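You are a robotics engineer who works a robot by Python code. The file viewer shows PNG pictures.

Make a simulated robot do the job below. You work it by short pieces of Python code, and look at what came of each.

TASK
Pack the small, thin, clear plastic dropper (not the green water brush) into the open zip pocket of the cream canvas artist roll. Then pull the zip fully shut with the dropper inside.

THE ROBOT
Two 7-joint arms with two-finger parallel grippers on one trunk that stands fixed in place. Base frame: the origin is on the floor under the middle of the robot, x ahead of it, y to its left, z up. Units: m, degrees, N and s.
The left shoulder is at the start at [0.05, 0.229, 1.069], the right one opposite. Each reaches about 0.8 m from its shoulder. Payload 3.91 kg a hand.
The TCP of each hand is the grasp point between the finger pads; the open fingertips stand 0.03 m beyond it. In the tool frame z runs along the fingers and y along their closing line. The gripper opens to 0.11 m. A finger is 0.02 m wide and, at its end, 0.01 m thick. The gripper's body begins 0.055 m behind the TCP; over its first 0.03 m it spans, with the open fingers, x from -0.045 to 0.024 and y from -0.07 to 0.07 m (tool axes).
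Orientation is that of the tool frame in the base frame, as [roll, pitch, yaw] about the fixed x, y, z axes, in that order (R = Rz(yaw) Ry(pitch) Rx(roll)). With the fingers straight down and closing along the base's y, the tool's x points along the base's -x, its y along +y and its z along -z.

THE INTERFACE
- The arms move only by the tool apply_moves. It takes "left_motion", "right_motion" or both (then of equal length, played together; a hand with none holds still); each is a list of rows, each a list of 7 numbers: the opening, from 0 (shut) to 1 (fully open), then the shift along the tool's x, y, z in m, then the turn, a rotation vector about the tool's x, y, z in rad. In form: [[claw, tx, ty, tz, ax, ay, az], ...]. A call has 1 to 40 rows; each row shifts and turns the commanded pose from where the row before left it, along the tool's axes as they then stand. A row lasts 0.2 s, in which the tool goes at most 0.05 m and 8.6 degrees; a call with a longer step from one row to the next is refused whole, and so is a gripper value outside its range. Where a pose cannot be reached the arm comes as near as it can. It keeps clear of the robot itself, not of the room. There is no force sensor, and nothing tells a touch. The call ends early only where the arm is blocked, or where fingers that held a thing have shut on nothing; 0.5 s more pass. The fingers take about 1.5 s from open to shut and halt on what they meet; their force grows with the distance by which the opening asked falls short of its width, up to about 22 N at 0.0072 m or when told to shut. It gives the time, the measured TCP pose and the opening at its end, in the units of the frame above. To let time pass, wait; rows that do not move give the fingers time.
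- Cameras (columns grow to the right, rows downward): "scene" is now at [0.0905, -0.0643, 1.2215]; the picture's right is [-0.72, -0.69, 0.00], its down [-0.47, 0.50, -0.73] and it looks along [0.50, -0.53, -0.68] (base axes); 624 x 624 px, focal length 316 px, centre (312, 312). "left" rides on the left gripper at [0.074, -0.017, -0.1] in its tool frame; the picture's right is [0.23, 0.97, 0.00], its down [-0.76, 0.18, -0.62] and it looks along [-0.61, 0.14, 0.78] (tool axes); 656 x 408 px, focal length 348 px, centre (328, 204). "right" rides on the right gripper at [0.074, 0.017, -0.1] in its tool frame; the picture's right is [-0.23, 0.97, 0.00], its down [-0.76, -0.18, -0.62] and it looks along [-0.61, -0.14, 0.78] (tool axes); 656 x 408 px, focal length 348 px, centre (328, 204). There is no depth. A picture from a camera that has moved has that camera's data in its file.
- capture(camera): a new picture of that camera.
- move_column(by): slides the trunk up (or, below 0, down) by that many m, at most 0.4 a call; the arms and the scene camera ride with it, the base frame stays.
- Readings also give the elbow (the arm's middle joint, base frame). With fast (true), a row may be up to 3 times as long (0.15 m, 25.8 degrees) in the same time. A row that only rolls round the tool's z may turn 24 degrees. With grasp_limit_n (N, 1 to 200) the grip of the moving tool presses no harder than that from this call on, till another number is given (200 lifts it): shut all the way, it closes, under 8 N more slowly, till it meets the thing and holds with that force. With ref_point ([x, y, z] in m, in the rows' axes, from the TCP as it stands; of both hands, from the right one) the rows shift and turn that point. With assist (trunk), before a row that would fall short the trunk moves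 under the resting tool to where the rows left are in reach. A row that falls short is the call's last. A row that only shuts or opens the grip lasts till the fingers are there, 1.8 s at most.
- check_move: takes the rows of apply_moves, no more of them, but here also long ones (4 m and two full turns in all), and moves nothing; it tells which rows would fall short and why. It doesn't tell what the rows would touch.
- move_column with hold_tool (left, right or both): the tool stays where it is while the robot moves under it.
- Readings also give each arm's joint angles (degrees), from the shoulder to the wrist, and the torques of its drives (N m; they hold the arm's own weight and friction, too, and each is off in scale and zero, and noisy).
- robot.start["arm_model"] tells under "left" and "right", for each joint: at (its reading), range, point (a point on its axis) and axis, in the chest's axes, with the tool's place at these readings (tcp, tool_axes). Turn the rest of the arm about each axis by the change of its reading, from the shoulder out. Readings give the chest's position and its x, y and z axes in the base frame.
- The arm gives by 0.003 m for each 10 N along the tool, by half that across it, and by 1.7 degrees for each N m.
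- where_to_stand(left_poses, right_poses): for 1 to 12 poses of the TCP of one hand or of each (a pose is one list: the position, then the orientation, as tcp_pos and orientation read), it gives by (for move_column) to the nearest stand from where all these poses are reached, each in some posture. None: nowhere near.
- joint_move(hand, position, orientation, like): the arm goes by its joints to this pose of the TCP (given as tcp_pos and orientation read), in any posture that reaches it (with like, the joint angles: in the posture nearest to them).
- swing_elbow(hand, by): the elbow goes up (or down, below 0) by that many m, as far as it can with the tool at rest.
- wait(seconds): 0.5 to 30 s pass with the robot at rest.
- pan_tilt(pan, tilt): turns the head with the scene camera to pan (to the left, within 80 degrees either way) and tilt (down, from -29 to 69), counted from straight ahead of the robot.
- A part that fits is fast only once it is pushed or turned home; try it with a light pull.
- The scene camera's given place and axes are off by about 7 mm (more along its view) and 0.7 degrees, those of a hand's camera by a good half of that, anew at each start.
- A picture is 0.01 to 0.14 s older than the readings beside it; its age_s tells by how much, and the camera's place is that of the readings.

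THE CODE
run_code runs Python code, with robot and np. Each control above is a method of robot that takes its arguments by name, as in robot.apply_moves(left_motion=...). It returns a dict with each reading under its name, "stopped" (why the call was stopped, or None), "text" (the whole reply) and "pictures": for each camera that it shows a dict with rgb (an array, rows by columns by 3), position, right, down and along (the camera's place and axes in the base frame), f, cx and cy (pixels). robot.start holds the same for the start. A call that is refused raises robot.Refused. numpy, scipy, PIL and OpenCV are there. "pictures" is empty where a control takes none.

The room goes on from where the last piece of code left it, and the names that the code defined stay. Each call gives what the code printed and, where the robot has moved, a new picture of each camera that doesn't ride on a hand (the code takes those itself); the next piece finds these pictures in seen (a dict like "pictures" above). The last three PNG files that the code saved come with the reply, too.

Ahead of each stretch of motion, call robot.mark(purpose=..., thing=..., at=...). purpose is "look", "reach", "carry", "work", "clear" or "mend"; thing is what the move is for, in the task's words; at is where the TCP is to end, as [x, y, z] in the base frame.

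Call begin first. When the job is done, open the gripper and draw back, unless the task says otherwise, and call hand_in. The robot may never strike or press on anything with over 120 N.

Request:
begin()

```text
The code runs in /workdir/runs/start0.
time_s: 0.0
left_tcp_pos: [0.478, -0.0489, 1.0428]
left_orientation: [-179.9, 0.0, -179.9]
left_opening: 0.1099
left_joint angles: [95.5, -3.1, -64.4, 64.7, 84.0, -115.2, 67.8]
left_joint torques: [15.65, 0.22, 4.97, -0.02, 0.02, -0.02, -0.05]
left_elbow: [0.3532, 0.1949, 1.1042]
right_tcp_pos: [0.2626, -0.3815, 0.9941]
right_orientation: [-179.9, -0.1, -180.0]
right_opening: 0.11
right_joint angles: [-41.1, 83.2, 70.9, 131.9, -73.2, 115.2, -140.3]
right_joint torques: [6.18, 8.76, 5.99, -2.77, -0.05, 0.01, 0.02]
right_elbow: [0.0444, -0.5402, 1.0519]
trunk travel left (down, up): [-0.289, 0.214]
chest position: [-0.0007, -0.0007, 1.0689]
chest axes: [[1.0, 0.0, 0.0], [0.0, 1.0, 0.0], [0.0, 0.0, 1.0]]
head pan, tilt: [-46.4, 43.1]
at 0 s; pictures: scene
```

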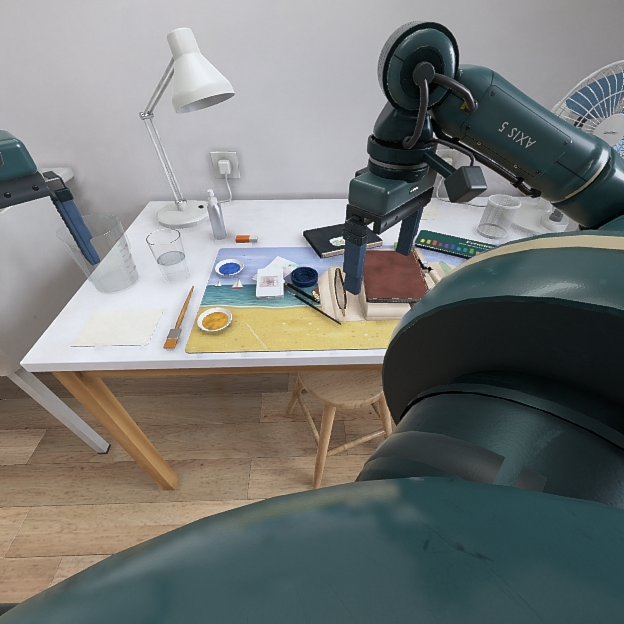

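```python
import numpy as np, cv2
from PIL import Image
print(robot.start.keys())
print(robot.start['arm_model'])
P={}
for c in ['scene','left','right']:
    r=robot.capture(camera=c)
    p=r['pictures'][c]; P[c]=p
    print(c,{k:v for k,v in p.items() if k!='rgb'})
    im=Image.fromarray(p['rgb']); im=im.resize((im.width*2,im.height*2),Image.LANCZOS); im.save(c+'.png')
print(r['text'])
```

```text
dict_keys(['stopped', 'text', 'time_s', 'left_tcp_pos', 'left_orientation', 'left_opening', 'left_joint angles', 'left_joint torques', 'left_elbow', 'right_tcp_pos', 'right_orientation', 'right_opening', 'right_joint angles', 'right_joint torques', 'right_elbow', 'trunk travel left (down, up)', 'chest position', 'chest axes', 'head pan, tilt', 'pictures', 'arm_model'])
{'left': {'at': [95.5, -3.07, -64.44, 64.74, 84.0, -115.17, 67.76], 'range': [[-66.0, 170.0], [-23.0, 147.0], [-147.0, 147.0], [2.0, 144.0], [-164.0, 164.0], [-115.0, 115.0], [-172.0, 172.0]], 'point': [[0.05, 0.1646, 0.0], [0.05, 0.229, 0.0], [0.1424, 0.224, 0.0089], [0.3563, 0.1944, 0.0382], [0.408, 0.1207, 0.0771], [0.4781, -0.0501, 0.1638], [0.4781, -0.0501, 0.1088]], 'axis': [[0.0, -1.0, 0.0], [-0.0958, 0.0, 0.9954], [-0.994, 0.0535, -0.0957], [0.0635, -0.4309, -0.9002], [-0.3433, 0.8375, -0.4251], [-0.9253, -0.3792, 0.0002], [0.0002, -0.0001, 1.0]], 'slides': [False, False, False, False, False, False, False], 'tcp': [0.478, -0.0501, -0.0262], 'tool_axes': [[-1.0, -0.0007, 0.0002], [-0.0007, 1.0, 0.0001], [-0.0002, 0.0001, -1.0]]}, 'right': {'at': [-41.14, 83.17, 70.88, 131.86, -73.24, 115.16, -140.26], 'range': [[-66.0, 170.0], [-23.0, 147.0], [-147.0, 147.0], [2.0, 144.0], [-164.0, 164.0], [-115.0, 115.0], [-172.0, 172.0]], 'point': [[0.05, -0.1646, 0.0], [0.05, -0.229, 0.0], [0.0427, -0.3213, -0.0083],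 [0.043, -0.539, -0.0179], [0.1202, -0.4998, 0.0281], [0.2621, -0.3817, 0.1149], [0.2621, -0.3817, 0.0599]], 'axis': [[0.0, -1.0, 0.0], [-0.7531, 0.0, 0.6579], [-0.0782, -0.9929, -0.0895], [-0.4975, -0.039, 0.8666], [0.6957, 0.5789, 0.4254], [-0.6397, 0.7686, 0.0001], [0.0001, 0.0002, -1.0]], 'slides': [False, False, False, False, False, False, False], 'tcp': [0.2621, -0.3816, -0.0751], 'tool_axes': [[-1.0, -0.0005, -0.0001], [-0.0005, 1.0, 0.0002], [0.0001, 0.0002, -1.0]]}}
scene {'position': array([ 0.0905, -0.0643,  1.2215]), 'right': array([-0.7244, -0.6894,  0.    ]), 'down': array([-0.4713,  0.4952, -0.7299]), 'along': array([ 0.5032, -0.5287, -0.6836]), 'f': 316.0, 'cx': 312.0, 'cy': 312.0, 'age_s': 0.039}
left {'position': array([ 0.4062, -0.067 ,  1.1429]), 'right': array([-2.284e-01,  9.736e-01, -9.000e-04]), 'down': array([0.7618, 0.1793, 0.6225]), 'along': array([ 0.6061,  0.1416, -0.7827]), 'f': 347.7, 'cx': 328.0, 'cy': 204.0, 'age_s': 0.014}
right {'position': array([ 0.1882, -0.3634,  1.0938]), 'right': array([ 2.271e-01,  9.739e-01, -6.000e-04]), 'down': array([ 0.7626, -0.1776,  0.622 ]), 'along': array([ 0.6057, -0.1417, -0.7829]), 'f': 347.7, 'cx': 328.0, 'cy': 204.0, 'age_s': 0.019}
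taken
at 0 s; pictures: scene.png, left.png, right.png
```

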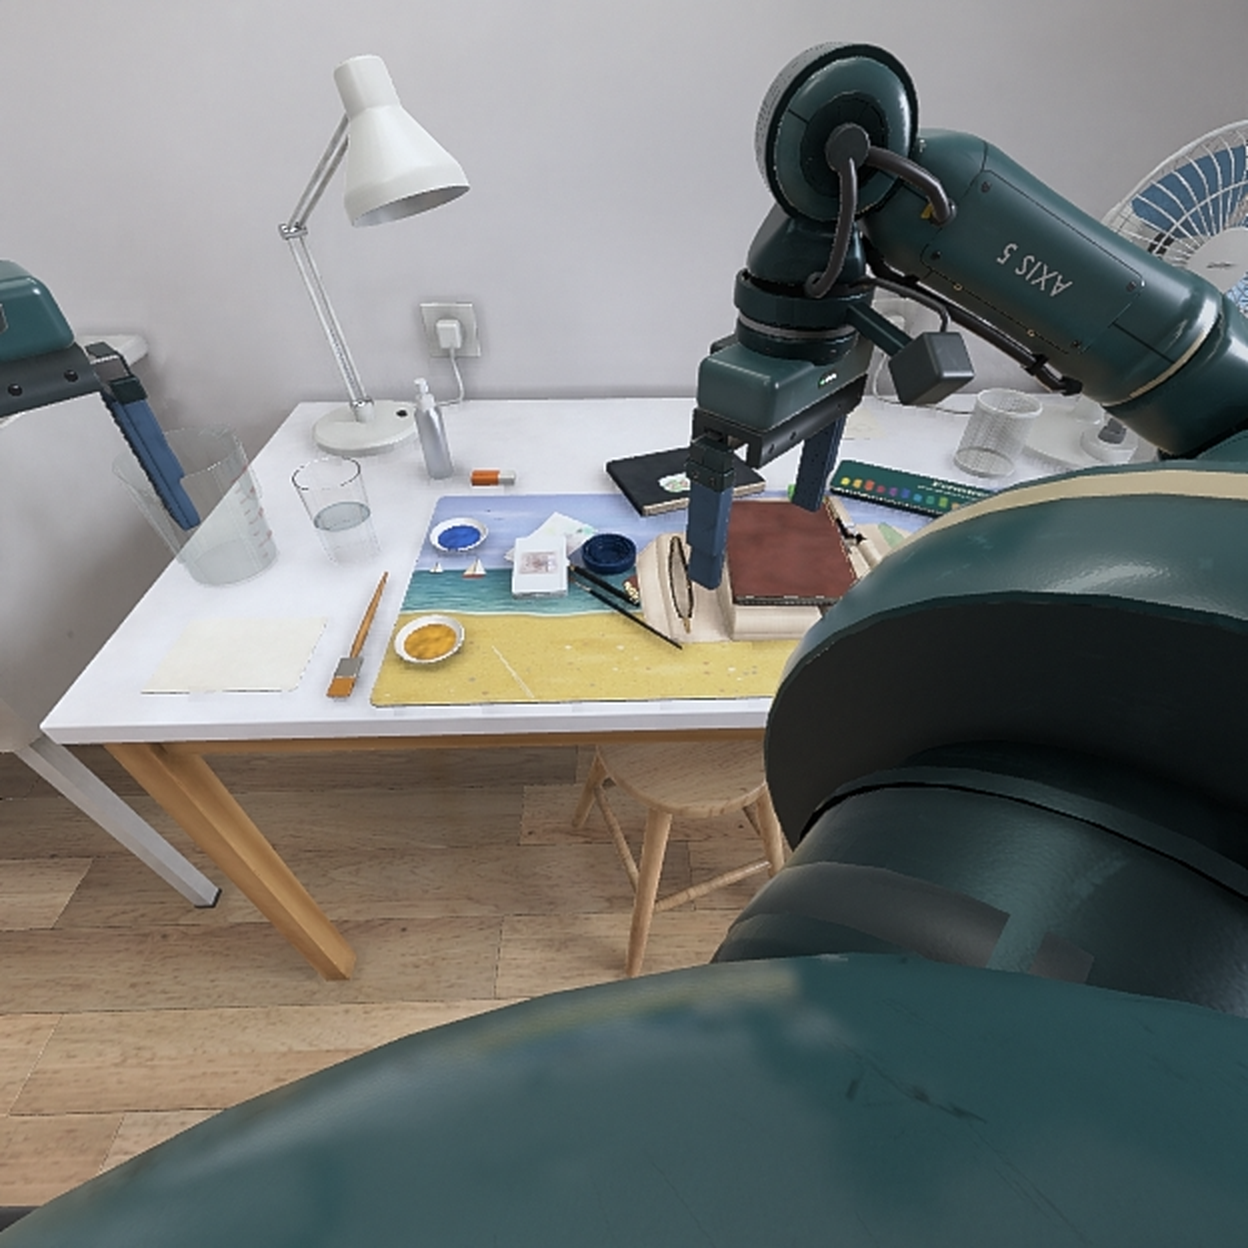

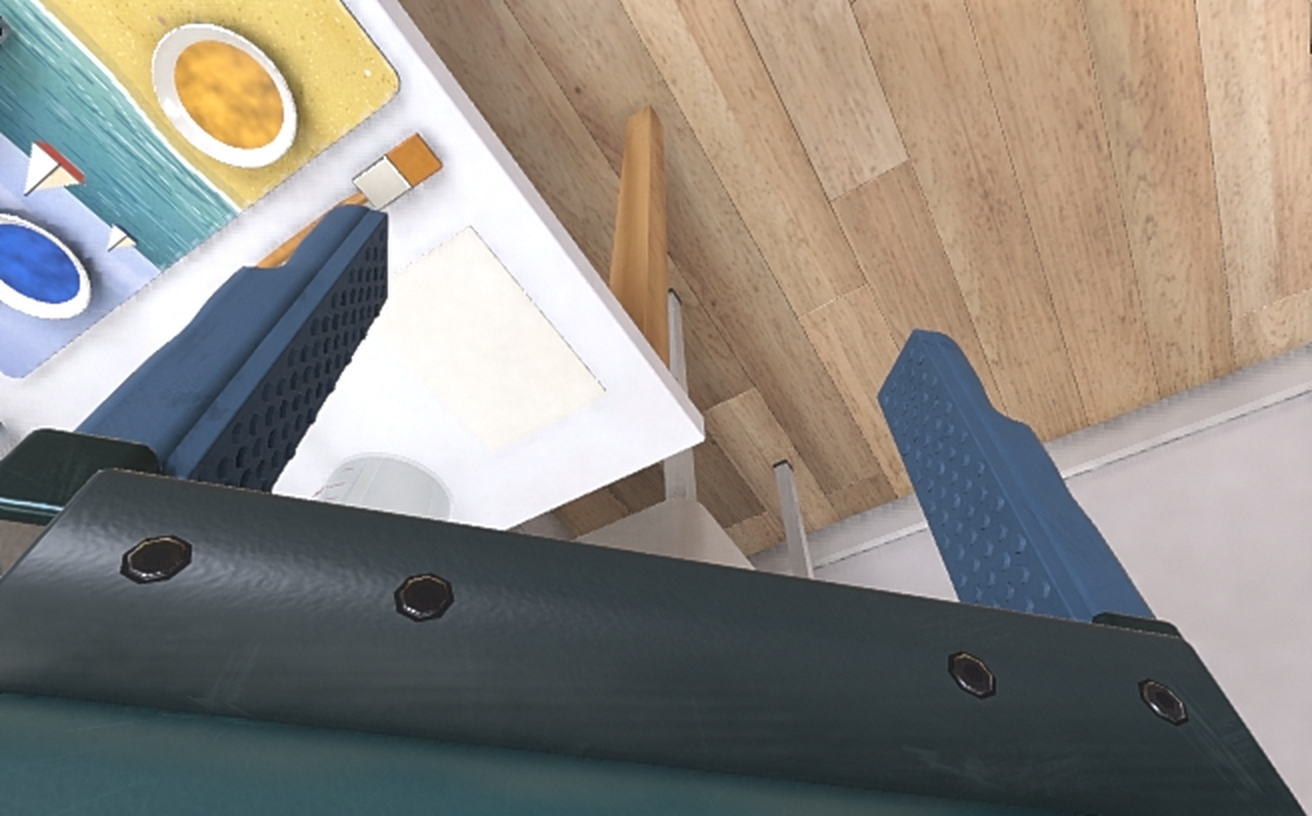

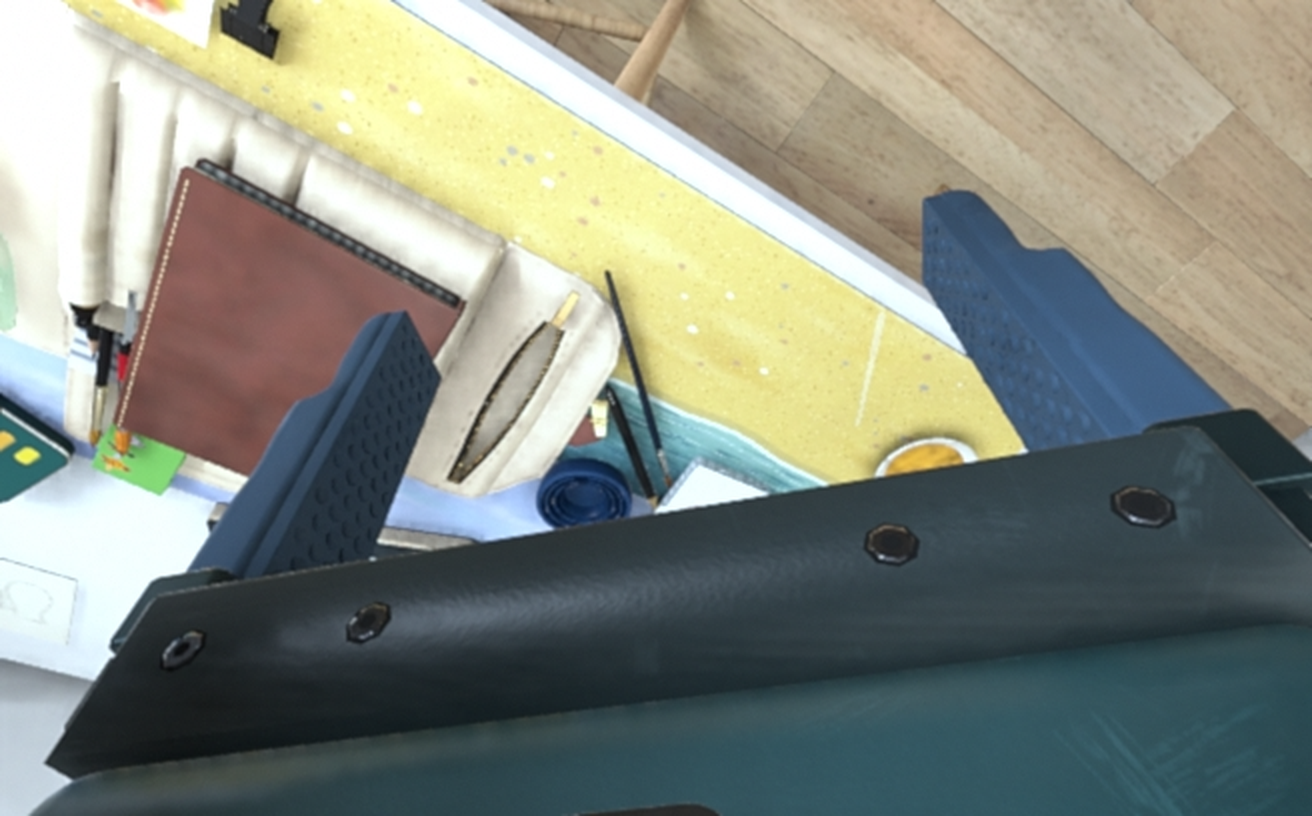

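```python
def crop(p,x0,y0,x1,y1,s,name,grid=True):
    im=Image.fromarray(p['rgb']).crop((x0,y0,x1,y1)); im=im.resize((im.width*s,im.height*s),Image.BICUBIC)
    a=np.array(im).copy()
    if grid:
        st=10 if (x1-x0)<=160 else (20 if (x1-x0)<=330 else 50)
        for x in range((x0//st+1)*st,x1,st):
            X=int((x-x0)*s); cv2.line(a,(X,0),(X,8),(255,0,0),1); cv2.putText(a,str(x),(X-12,20),cv2.FONT_HERSHEY_SIMPLEX,0.38,(255,0,0),1)
        for y in range((y0//st+1)*st,y1,st):
            Y=int((y-y0)*s); cv2.line(a,(0,Y),(8,Y),(255,0,0),1); cv2.putText(a,str(y),(10,Y+4),cv2.FONT_HERSHEY_SIMPLEX,0.38,(255,0,0),1)
    Image.fromarray(a).save(name)
def ray(p,u,v):
    d=p['along']+p['right']*(u-p['cx'])/p['f']+p['down']*(v-p['cy'])/p['f']
    return np.array(p['position']),d/np.linalg.norm(d)
def onz(p,u,v,z):
    o,d=ray(p,u,v); return o+d*(z-o[2])/d[2]
def proj(p,X):
    d=np.array(X)-p['position']; z=d@p['along']
    return np.array([p['cx']+p['f']*(d@p['right'])/z,p['cy']+p['f']*(d@p['down'])/z])
def tri(*obs):
    A=np.zeros((3,3));b=np.zeros(3);R=[]
    for p,u,v in obs:
        o,d=ray(p,u,v);M=np.eye(3)-np.outer(d,d);A+=M;b+=M@o;R.append((o,M))
    X=np.linalg.solve(A,b)
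    return X,[np.linalg.norm(M@(X-o)) for o,M in R]
np.set_printoptions(precision=4,suppress=True)
crop(P['scene'],225,240,385,370,8,'a.png')
crop(P['right'],195,105,355,265,7,'b.png')
crop(P['right'],385,130,505,250,8,'c.png')
```

```text
at 0 s; pictures: a.png, b.png, c.png
```

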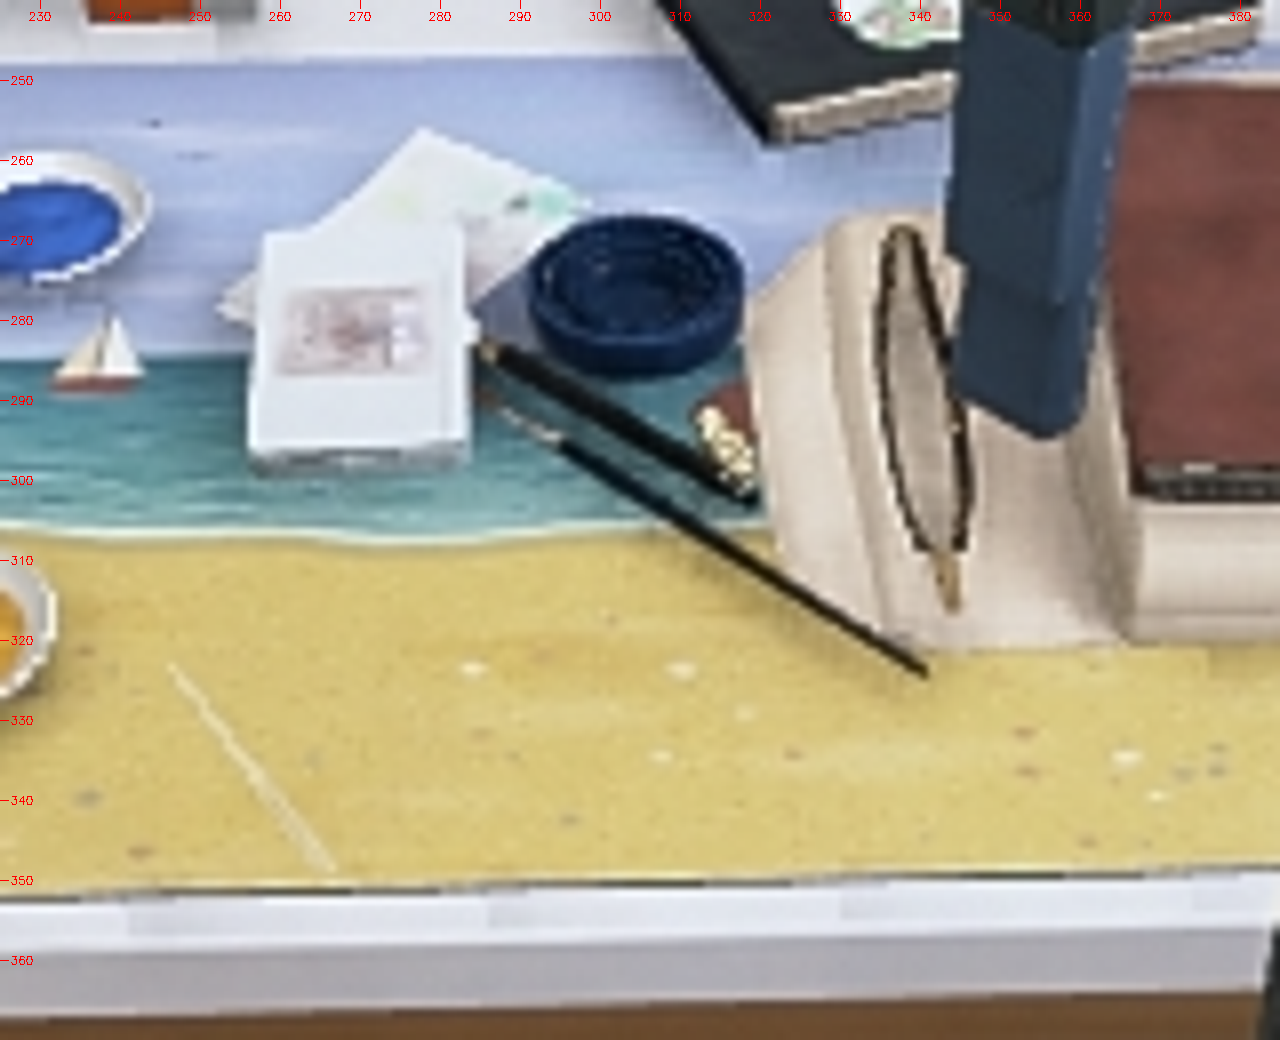

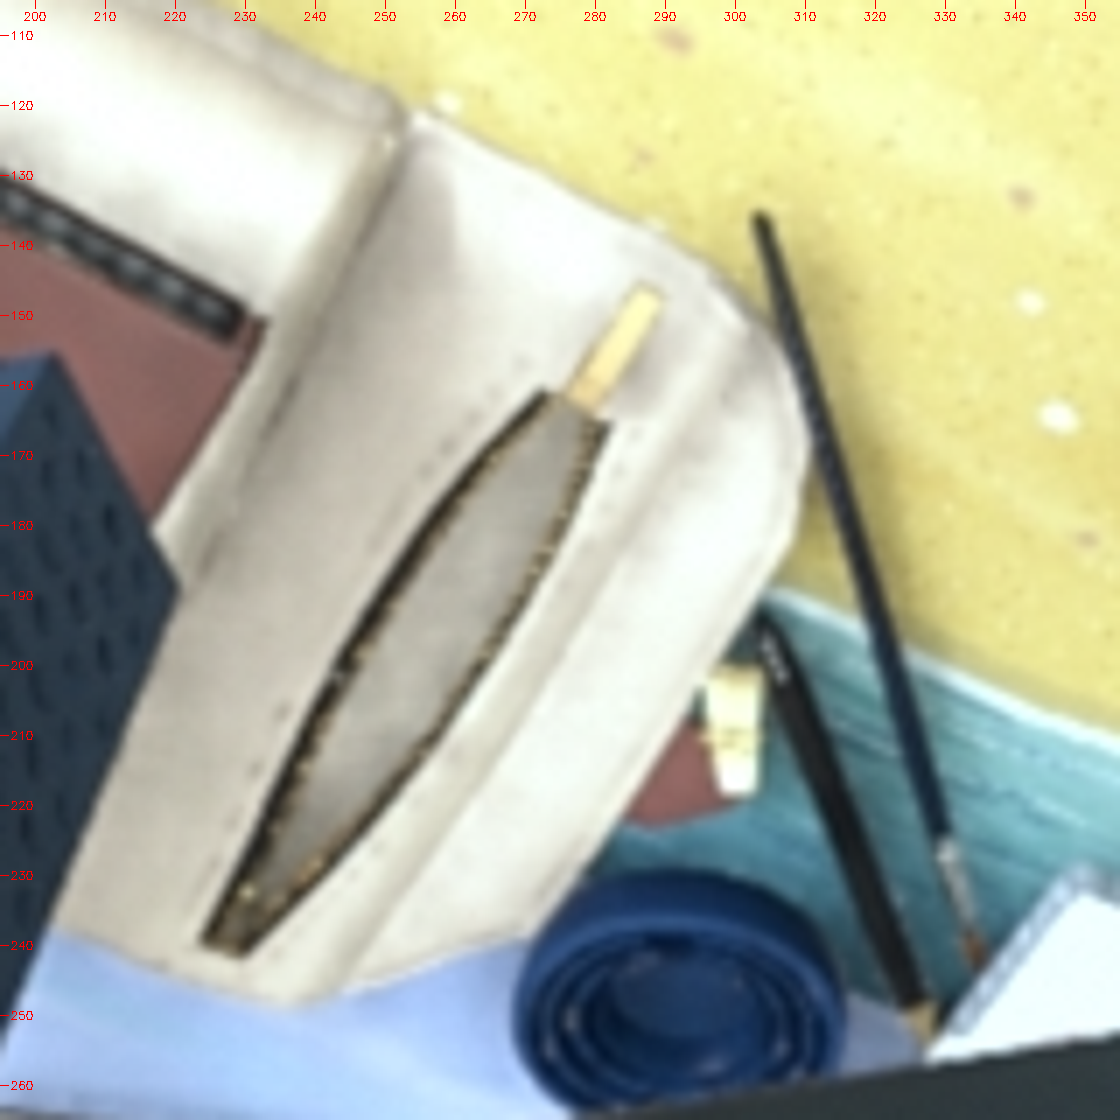

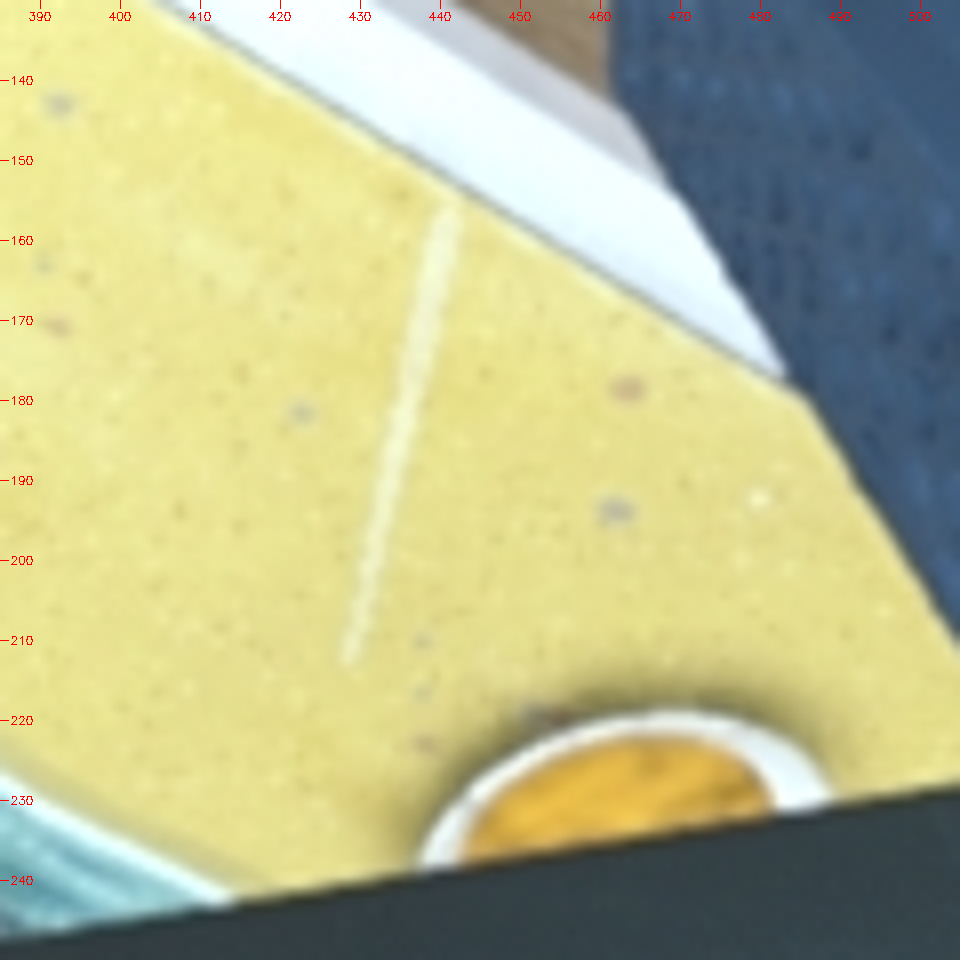

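```python
S,Rr,L=P['scene'],P['right'],P['left']
pts={'drop_thick':((266.5,348.7),(441.3,155.5)),'drop_thin':((246.3,323),(428.7,213)),
'brush_end':((340.7,324.3),(303.5,135.3)),'tab_tip':((344.3,316.3),(288,146.5)),'tab_base':((342.5,309),(278,163.5)),
'zip_far':((338,268.3),(227,240.8)),'dot1':((310.2,323.7),(346,164.5)),'dot2':((365.8,334.5),(173.5,64)),'dotg':((236,339.7),(462,193.8)),'dotp':((242.5,346.5),(463.5,178.5)),
'dot3':((284,323.5),(382.3,185.5)),'dot4':((365.8,334.5),(273.8,91.5)),'ferrule':((295,295),(330,225)),'zl':((339.6,308.8),(281.5,166)),'zr':((345.5,308.8),(272.3,161))}
for k,(a,b) in pts.items():
    print(k,*tri((S,*a),(Rr,*b)))
print('mat corner',tri((S,186,352),(L,199,43)))
print('table corner',tri((S,21,362.5),(L,352,209)))
print('paper corner',tri((S,71,346),(L,302.5,195)))
print('boat',tri((S,238.5,279.3),(L,13,97)))
crop(P['right'],0,0,330,260,4,'b.png')
crop(P['scene'],300,180,560,380,5,'a.png')
```

```text
drop_thick [ 0.4141 -0.2857  0.7617] [np.float64(0.005858408090236363), np.float64(0.005858408090236377)]
drop_thin [ 0.4996 -0.3031  0.7574] [np.float64(0.006079883913644374), np.float64(0.006079883913644259)]
brush_end [ 0.3501 -0.4255  0.7708] [np.float64(0.004917143013397885), np.float64(0.004917143013397792)]
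tab_tip [ 0.3563 -0.4437  0.7761] [np.float64(0.004919410248817485), np.float64(0.004919410248817444)]
tab_base [ 0.376  -0.4618  0.7716] [np.float64(0.004719806087726461), np.float64(0.004719806087726541)]
zip_far [ 0.4757 -0.5654  0.771 ] [np.float64(0.006151744827169724), np.float64(0.006151744827169741)]
dot1 [ 0.4013 -0.3909  0.7612] [np.float64(0.005368767444772768), np.float64(0.005368767444772713)]
dot2 [ 0.2924 -0.5108  0.7253] [np.float64(0.04575634951420987), np.float64(0.04575634951420977)]
dotg [ 0.4785 -0.2616  0.7563] [np.float64(0.0059635967186452135), np.float64(0.00596359671864515)]
dotp [ 0.4556 -0.2599  0.7561] [np.float64(0.005823282267835321), np.float64(0.005823282267835281)]
dot3 [ 0.4413 -0.3549  0.7595] [np.float64(0.005685870875100208), np.float64(0.0056858708751000965)]
dot4 [ 0.2995 -0.4408  0.7681] [np.float64(0.004159488372174918), np.float64(0.004159488372174946)]
ferrule [ 0.4854 -0.4291  0.7639] [np.float64(0.006120357760815889), np.float64(0.00612035776081612)]
zl [ 0.3816 -0.4598  0.7695] [np.float64(0.005158766330248293), np.float64(0.005158766330248208)]
zr [ 0.3718 -0.4669  0.7714] [np.float64(0.004852065287041368), np.float64(0.004852065287041391)]
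mat corner (array([ 0.5281, -0.1773,  0.7574]), [np.float64(0.0012765120099642406), np.float64(0.0012765120099641545)])
table corner (array([0.6838, 0.0333, 0.7868]), [np.float64(0.0029616626095118597), np.float64(0.0029616626095119573)])
paper corner (array([ 0.6908, -0.0351,  0.7661]), [np.float64(0.0009310813436681245), np.float64(0.000931081343668098)])
boat (array([ 0.6329, -0.3794,  0.7627]), [np.float64(0.0012791629684208827), np.float64(0.0012791629684208877)])
at 0 s; pictures: b.png, a.png
```

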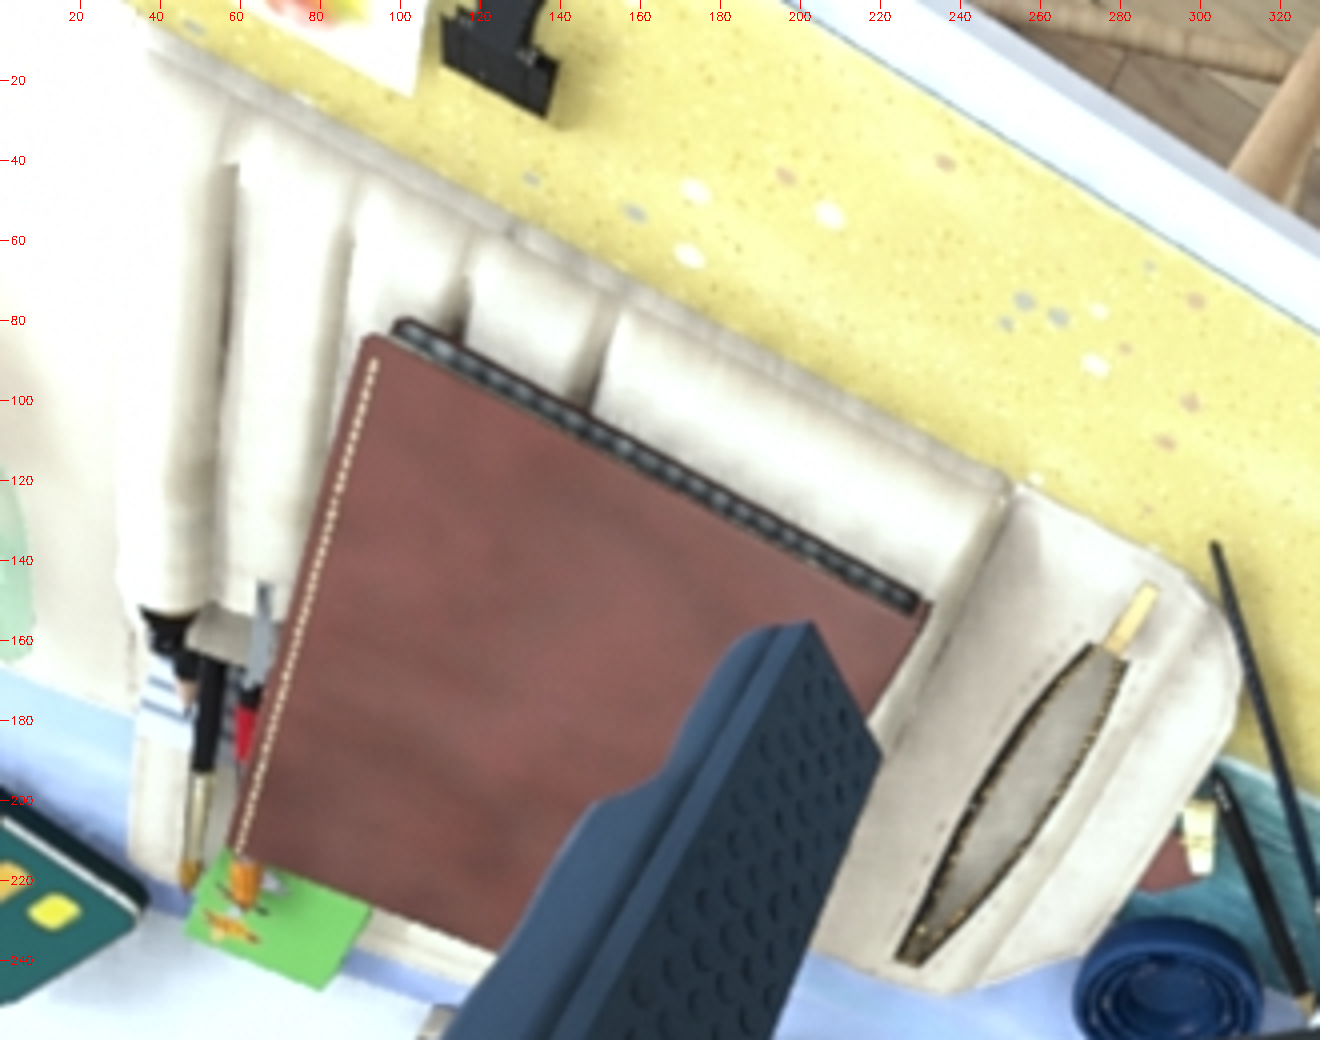

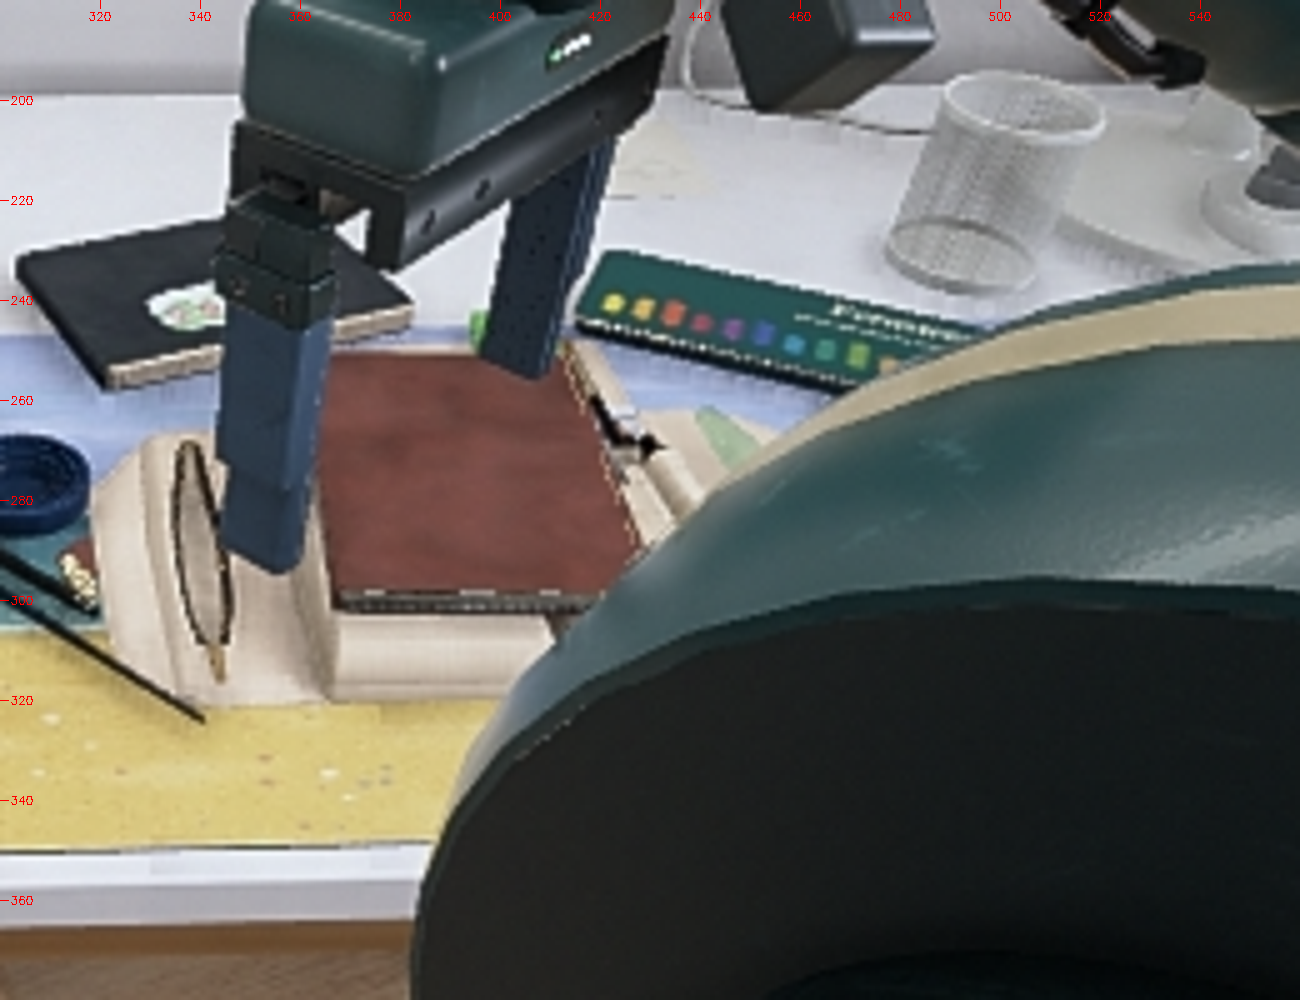

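```python
from scipy.spatial.transform import Rotation as Rot, Slerp
def RPY(o): return Rot.from_euler('xyz',o,degrees=True)
def down(head,pitch=0,roll=0):
    # head: heading of tool -x in the base plane; pitch>0 leans fingers toward heading
    return Rot.from_euler('z',head,degrees=True)*Rot.from_euler('y',-pitch,degrees=True)*Rot.from_euler('x',roll,degrees=True)*RPY([180,0,180])
cmd={h:[np.array(robot.start[h+'_tcp_pos']),RPY(robot.start[h+'_orientation']),1.0] for h in ['left','right']}
def rows_from(poses,start):
    p,R,g=start; rows=[]
    for q,Q,gg in poses:
        rows.append([float(np.clip(gg,0,1))]+list(map(float,R.inv().apply(q-p)))+list(map(float,(R.inv()*Q).as_rotvec())))
        p,R=q,Q
    return rows
def seg(start,p1,R1=None,g1=None,n=8,ease=True):
    p,R,g=start; R1=R if R1 is None else R1; g1=g if g1 is None else g1; p1=np.array(p1,float)
    rv=(R.inv()*R1).as_rotvec(); out=[]
    for i in range(1,n+1):
        t=i/n; s=(0.5*t+0.5*(3*t*t-2*t**3)) if ease else t
        out.append([p+(p1-p)*s,R*Rot.from_rotvec(rv*s),g+(g1-g)*t])
    return out
last={}
def brief(r,h):
    print(h,'t',r['time_s'],'stopped',r['stopped'],'pos',r[h+'_tcp_pos'],'ori',r[h+'_orientation'],'open',r[h+'_opening'],'\n q',r[h+'_joint angles'],'\n tq',r[h+'_joint torques'],'elbow',r[h+'_elbow'],'chest',r.get('chest position'))
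def go(h,poses,**kw):
    rows=rows_from(poses,cmd[h])
    r=robot.apply_moves(**{h+'_motion':rows},**kw)
    cmd[h]=list(poses[-1]); last['r']=r
    brief(r,h); print(' cmd',cmd[h][0],cmd[h][1].as_euler('xyz',degrees=True))
    return r
def chk(h,poses):
    r=robot.check_move(**{h+'_motion':rows_from(poses,cmd[h])}); print(r['text'])
views=[dict(p=P['right'],pos=np.array(robot.start['right_tcp_pos']),R=RPY(robot.start['right_orientation']),op=0.11)]
def snap(h='right',name=None,s=2):
    p=robot.capture(camera=h)['pictures'][h]; r=last['r']
    v=dict(p=p,pos=np.array(r[h+'_tcp_pos']),R=RPY(r[h+'_orientation']),op=r[h+'_opening'])
    if h=='right': views.append(v); print('view',len(views)-1)
    crop(p,0,0,p['rgb'].shape[1],p['rgb'].shape[0],s,name or h+'.png')
    return p
way=[[np.array([0.45,-0.294,0.87]),down(-11.5),0.3],[np.array([0.45,-0.294,0.79]),down(-11.5),0.3],[np.array([0.45,-0.294,0.86]),down(-11.5),0.0],
[np.array([0.425,-0.513,0.86]),down(-46),0.0],[np.array([0.425,-0.513,0.80]),down(-46),0.0],[np.array([0.36,-0.447,0.80]),down(-46),0.0],[np.array([0.48,-0.57,0.80]),down(-46),0.0]]
chk('right',way)
crop(P['right'],160,130,260,230,8,'a.png');crop(P['right'],440,80,560,200,8,'b.png')
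```

```text
every row is in reach
at 0 s; pictures: scene, a.png, b.png
```

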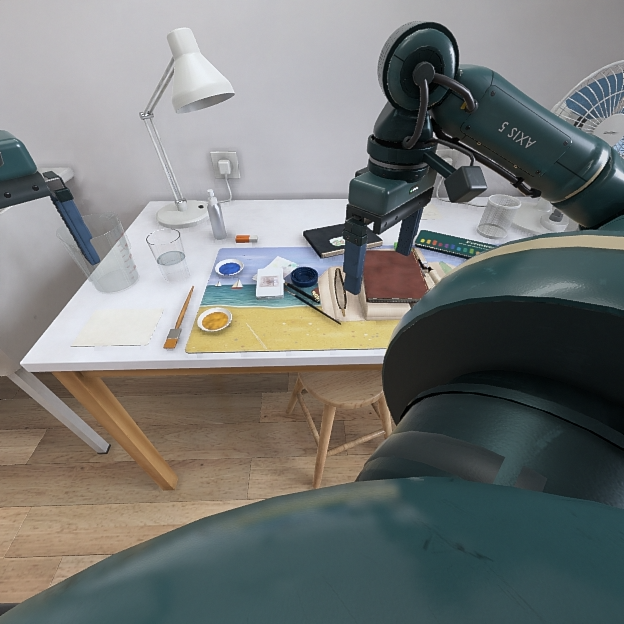

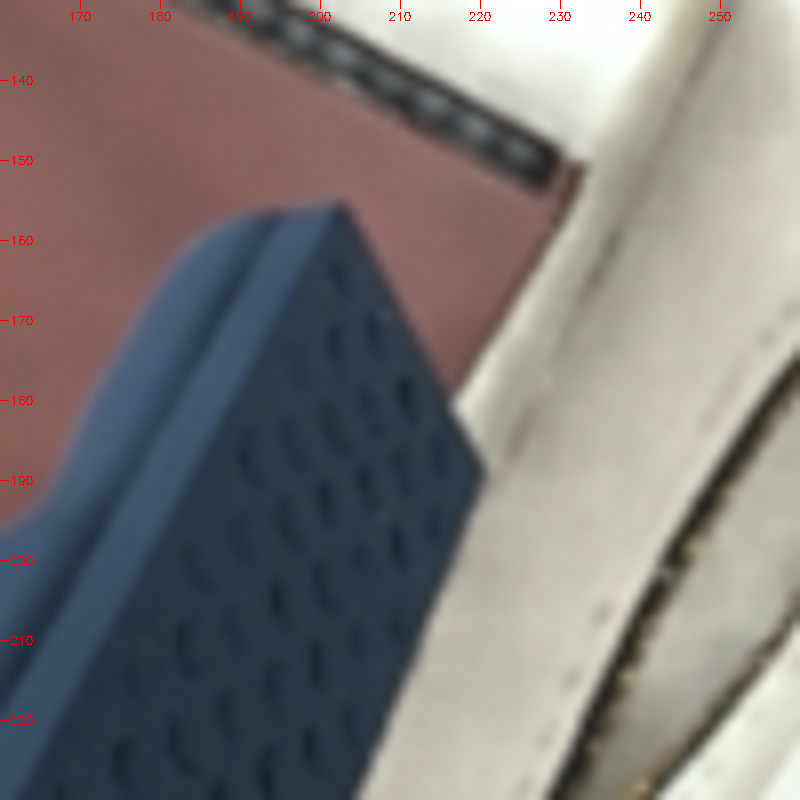

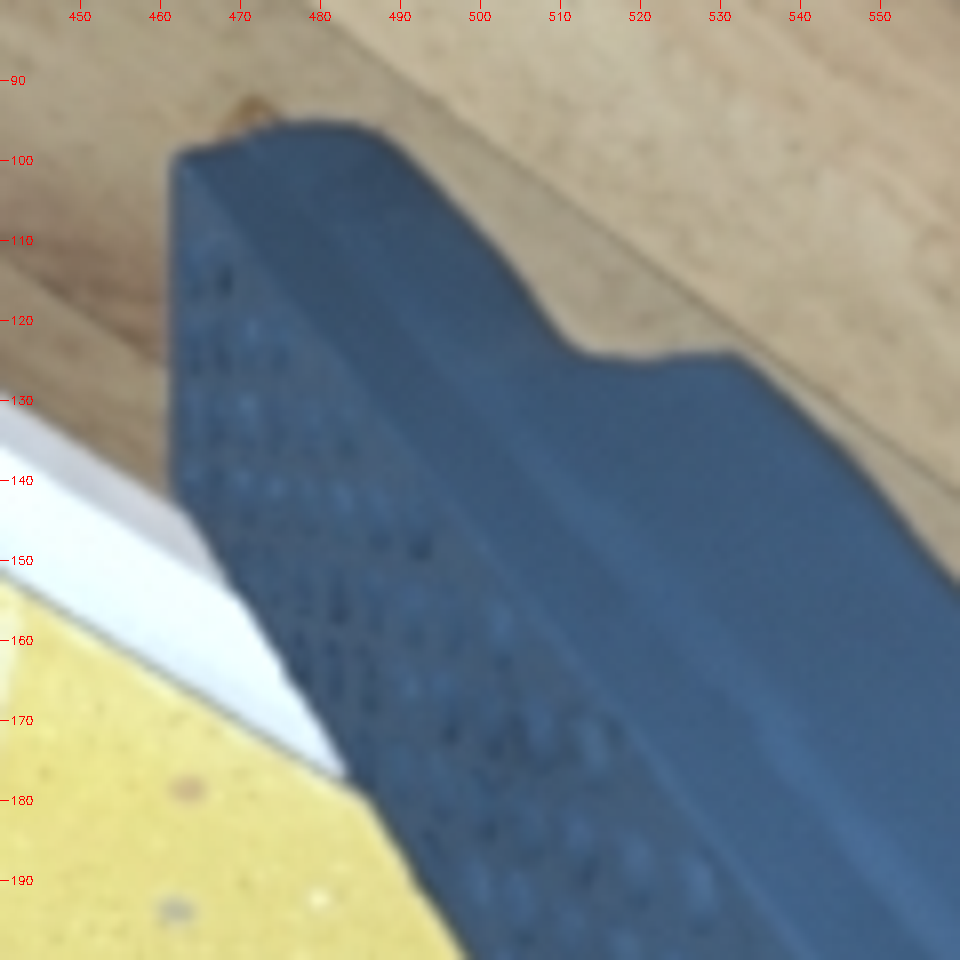

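```python
v=views[0]
for t in [(0.01,-0.055,0.03),(-0.01,-0.055,0.03),(0.01,0.055,0.03),(-0.01,0.055,0.03)]:
    print(t,proj(v['p'],v['pos']+v['R'].apply(t)))
robot.mark(purpose='reach',thing='clear plastic dropper',at=[0.45,-0.294,0.79])
go('right',seg(cmd['right'],[0.44,-0.296,0.875],down(-11.5),0.3,n=9))
p=snap()
```

```text
(0.01, -0.055, 0.03) [197.6034 161.2523]
(-0.01, -0.055, 0.03) [217.0125 196.9386]
(0.01, 0.055, 0.03) [457.9198 105.8867]
(-0.01, 0.055, 0.03) [457.9325 149.8652]
right t 2.3 stopped None pos [0.4407, -0.2963, 0.876] ori [179.8, -0.2, 168.6] open 0.033 
 q [-52.0, 128.6, 38.9, 106.6, -71.9, 65.9, -127.7] 
 tq [16.77, 4.89, 7.39, -2.93, -0.17, -0.09, -0.01] elbow [0.2179, -0.4641, 1.1839] chest [-0.0008, -0.0008, 1.0692]
 cmd [ 0.44  -0.296  0.875] [180.    0.  168.5]
view 1
at 2 s; pictures: scene, right.png
```

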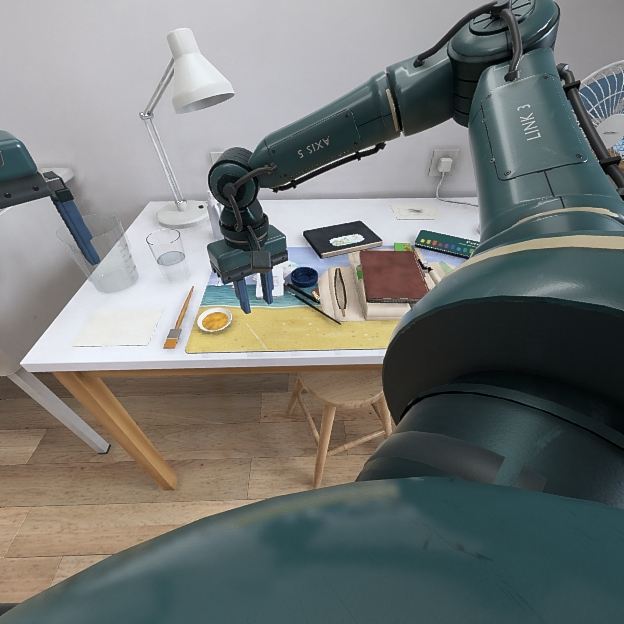

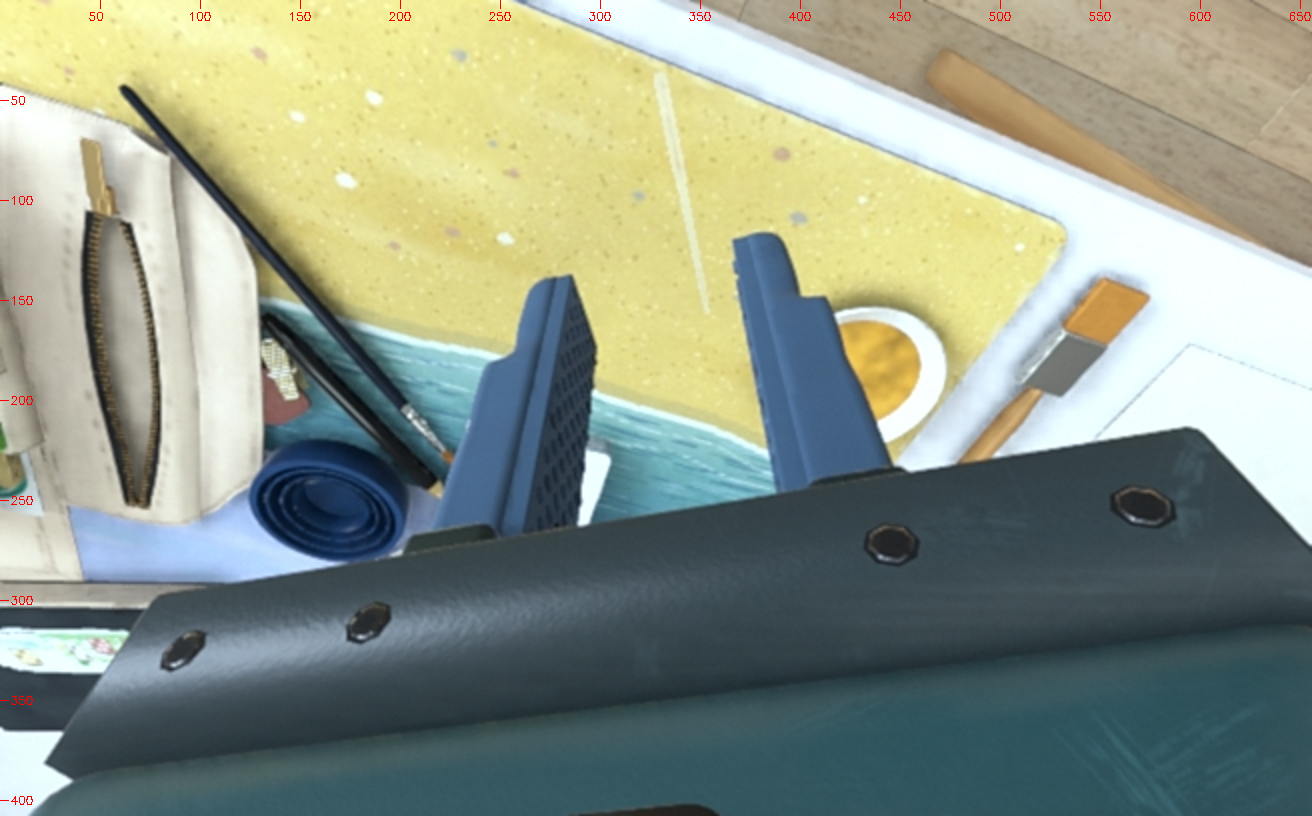

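```python
S1=seen['scene']
crop(p,270,20,420,190,6,'a.png')
crop(p,0,30,160,270,5,'b.png')
crop(p,20,55,90,135,12,'c.png')
```

```text
at 2 s; pictures: a.png, b.png, c.png
```

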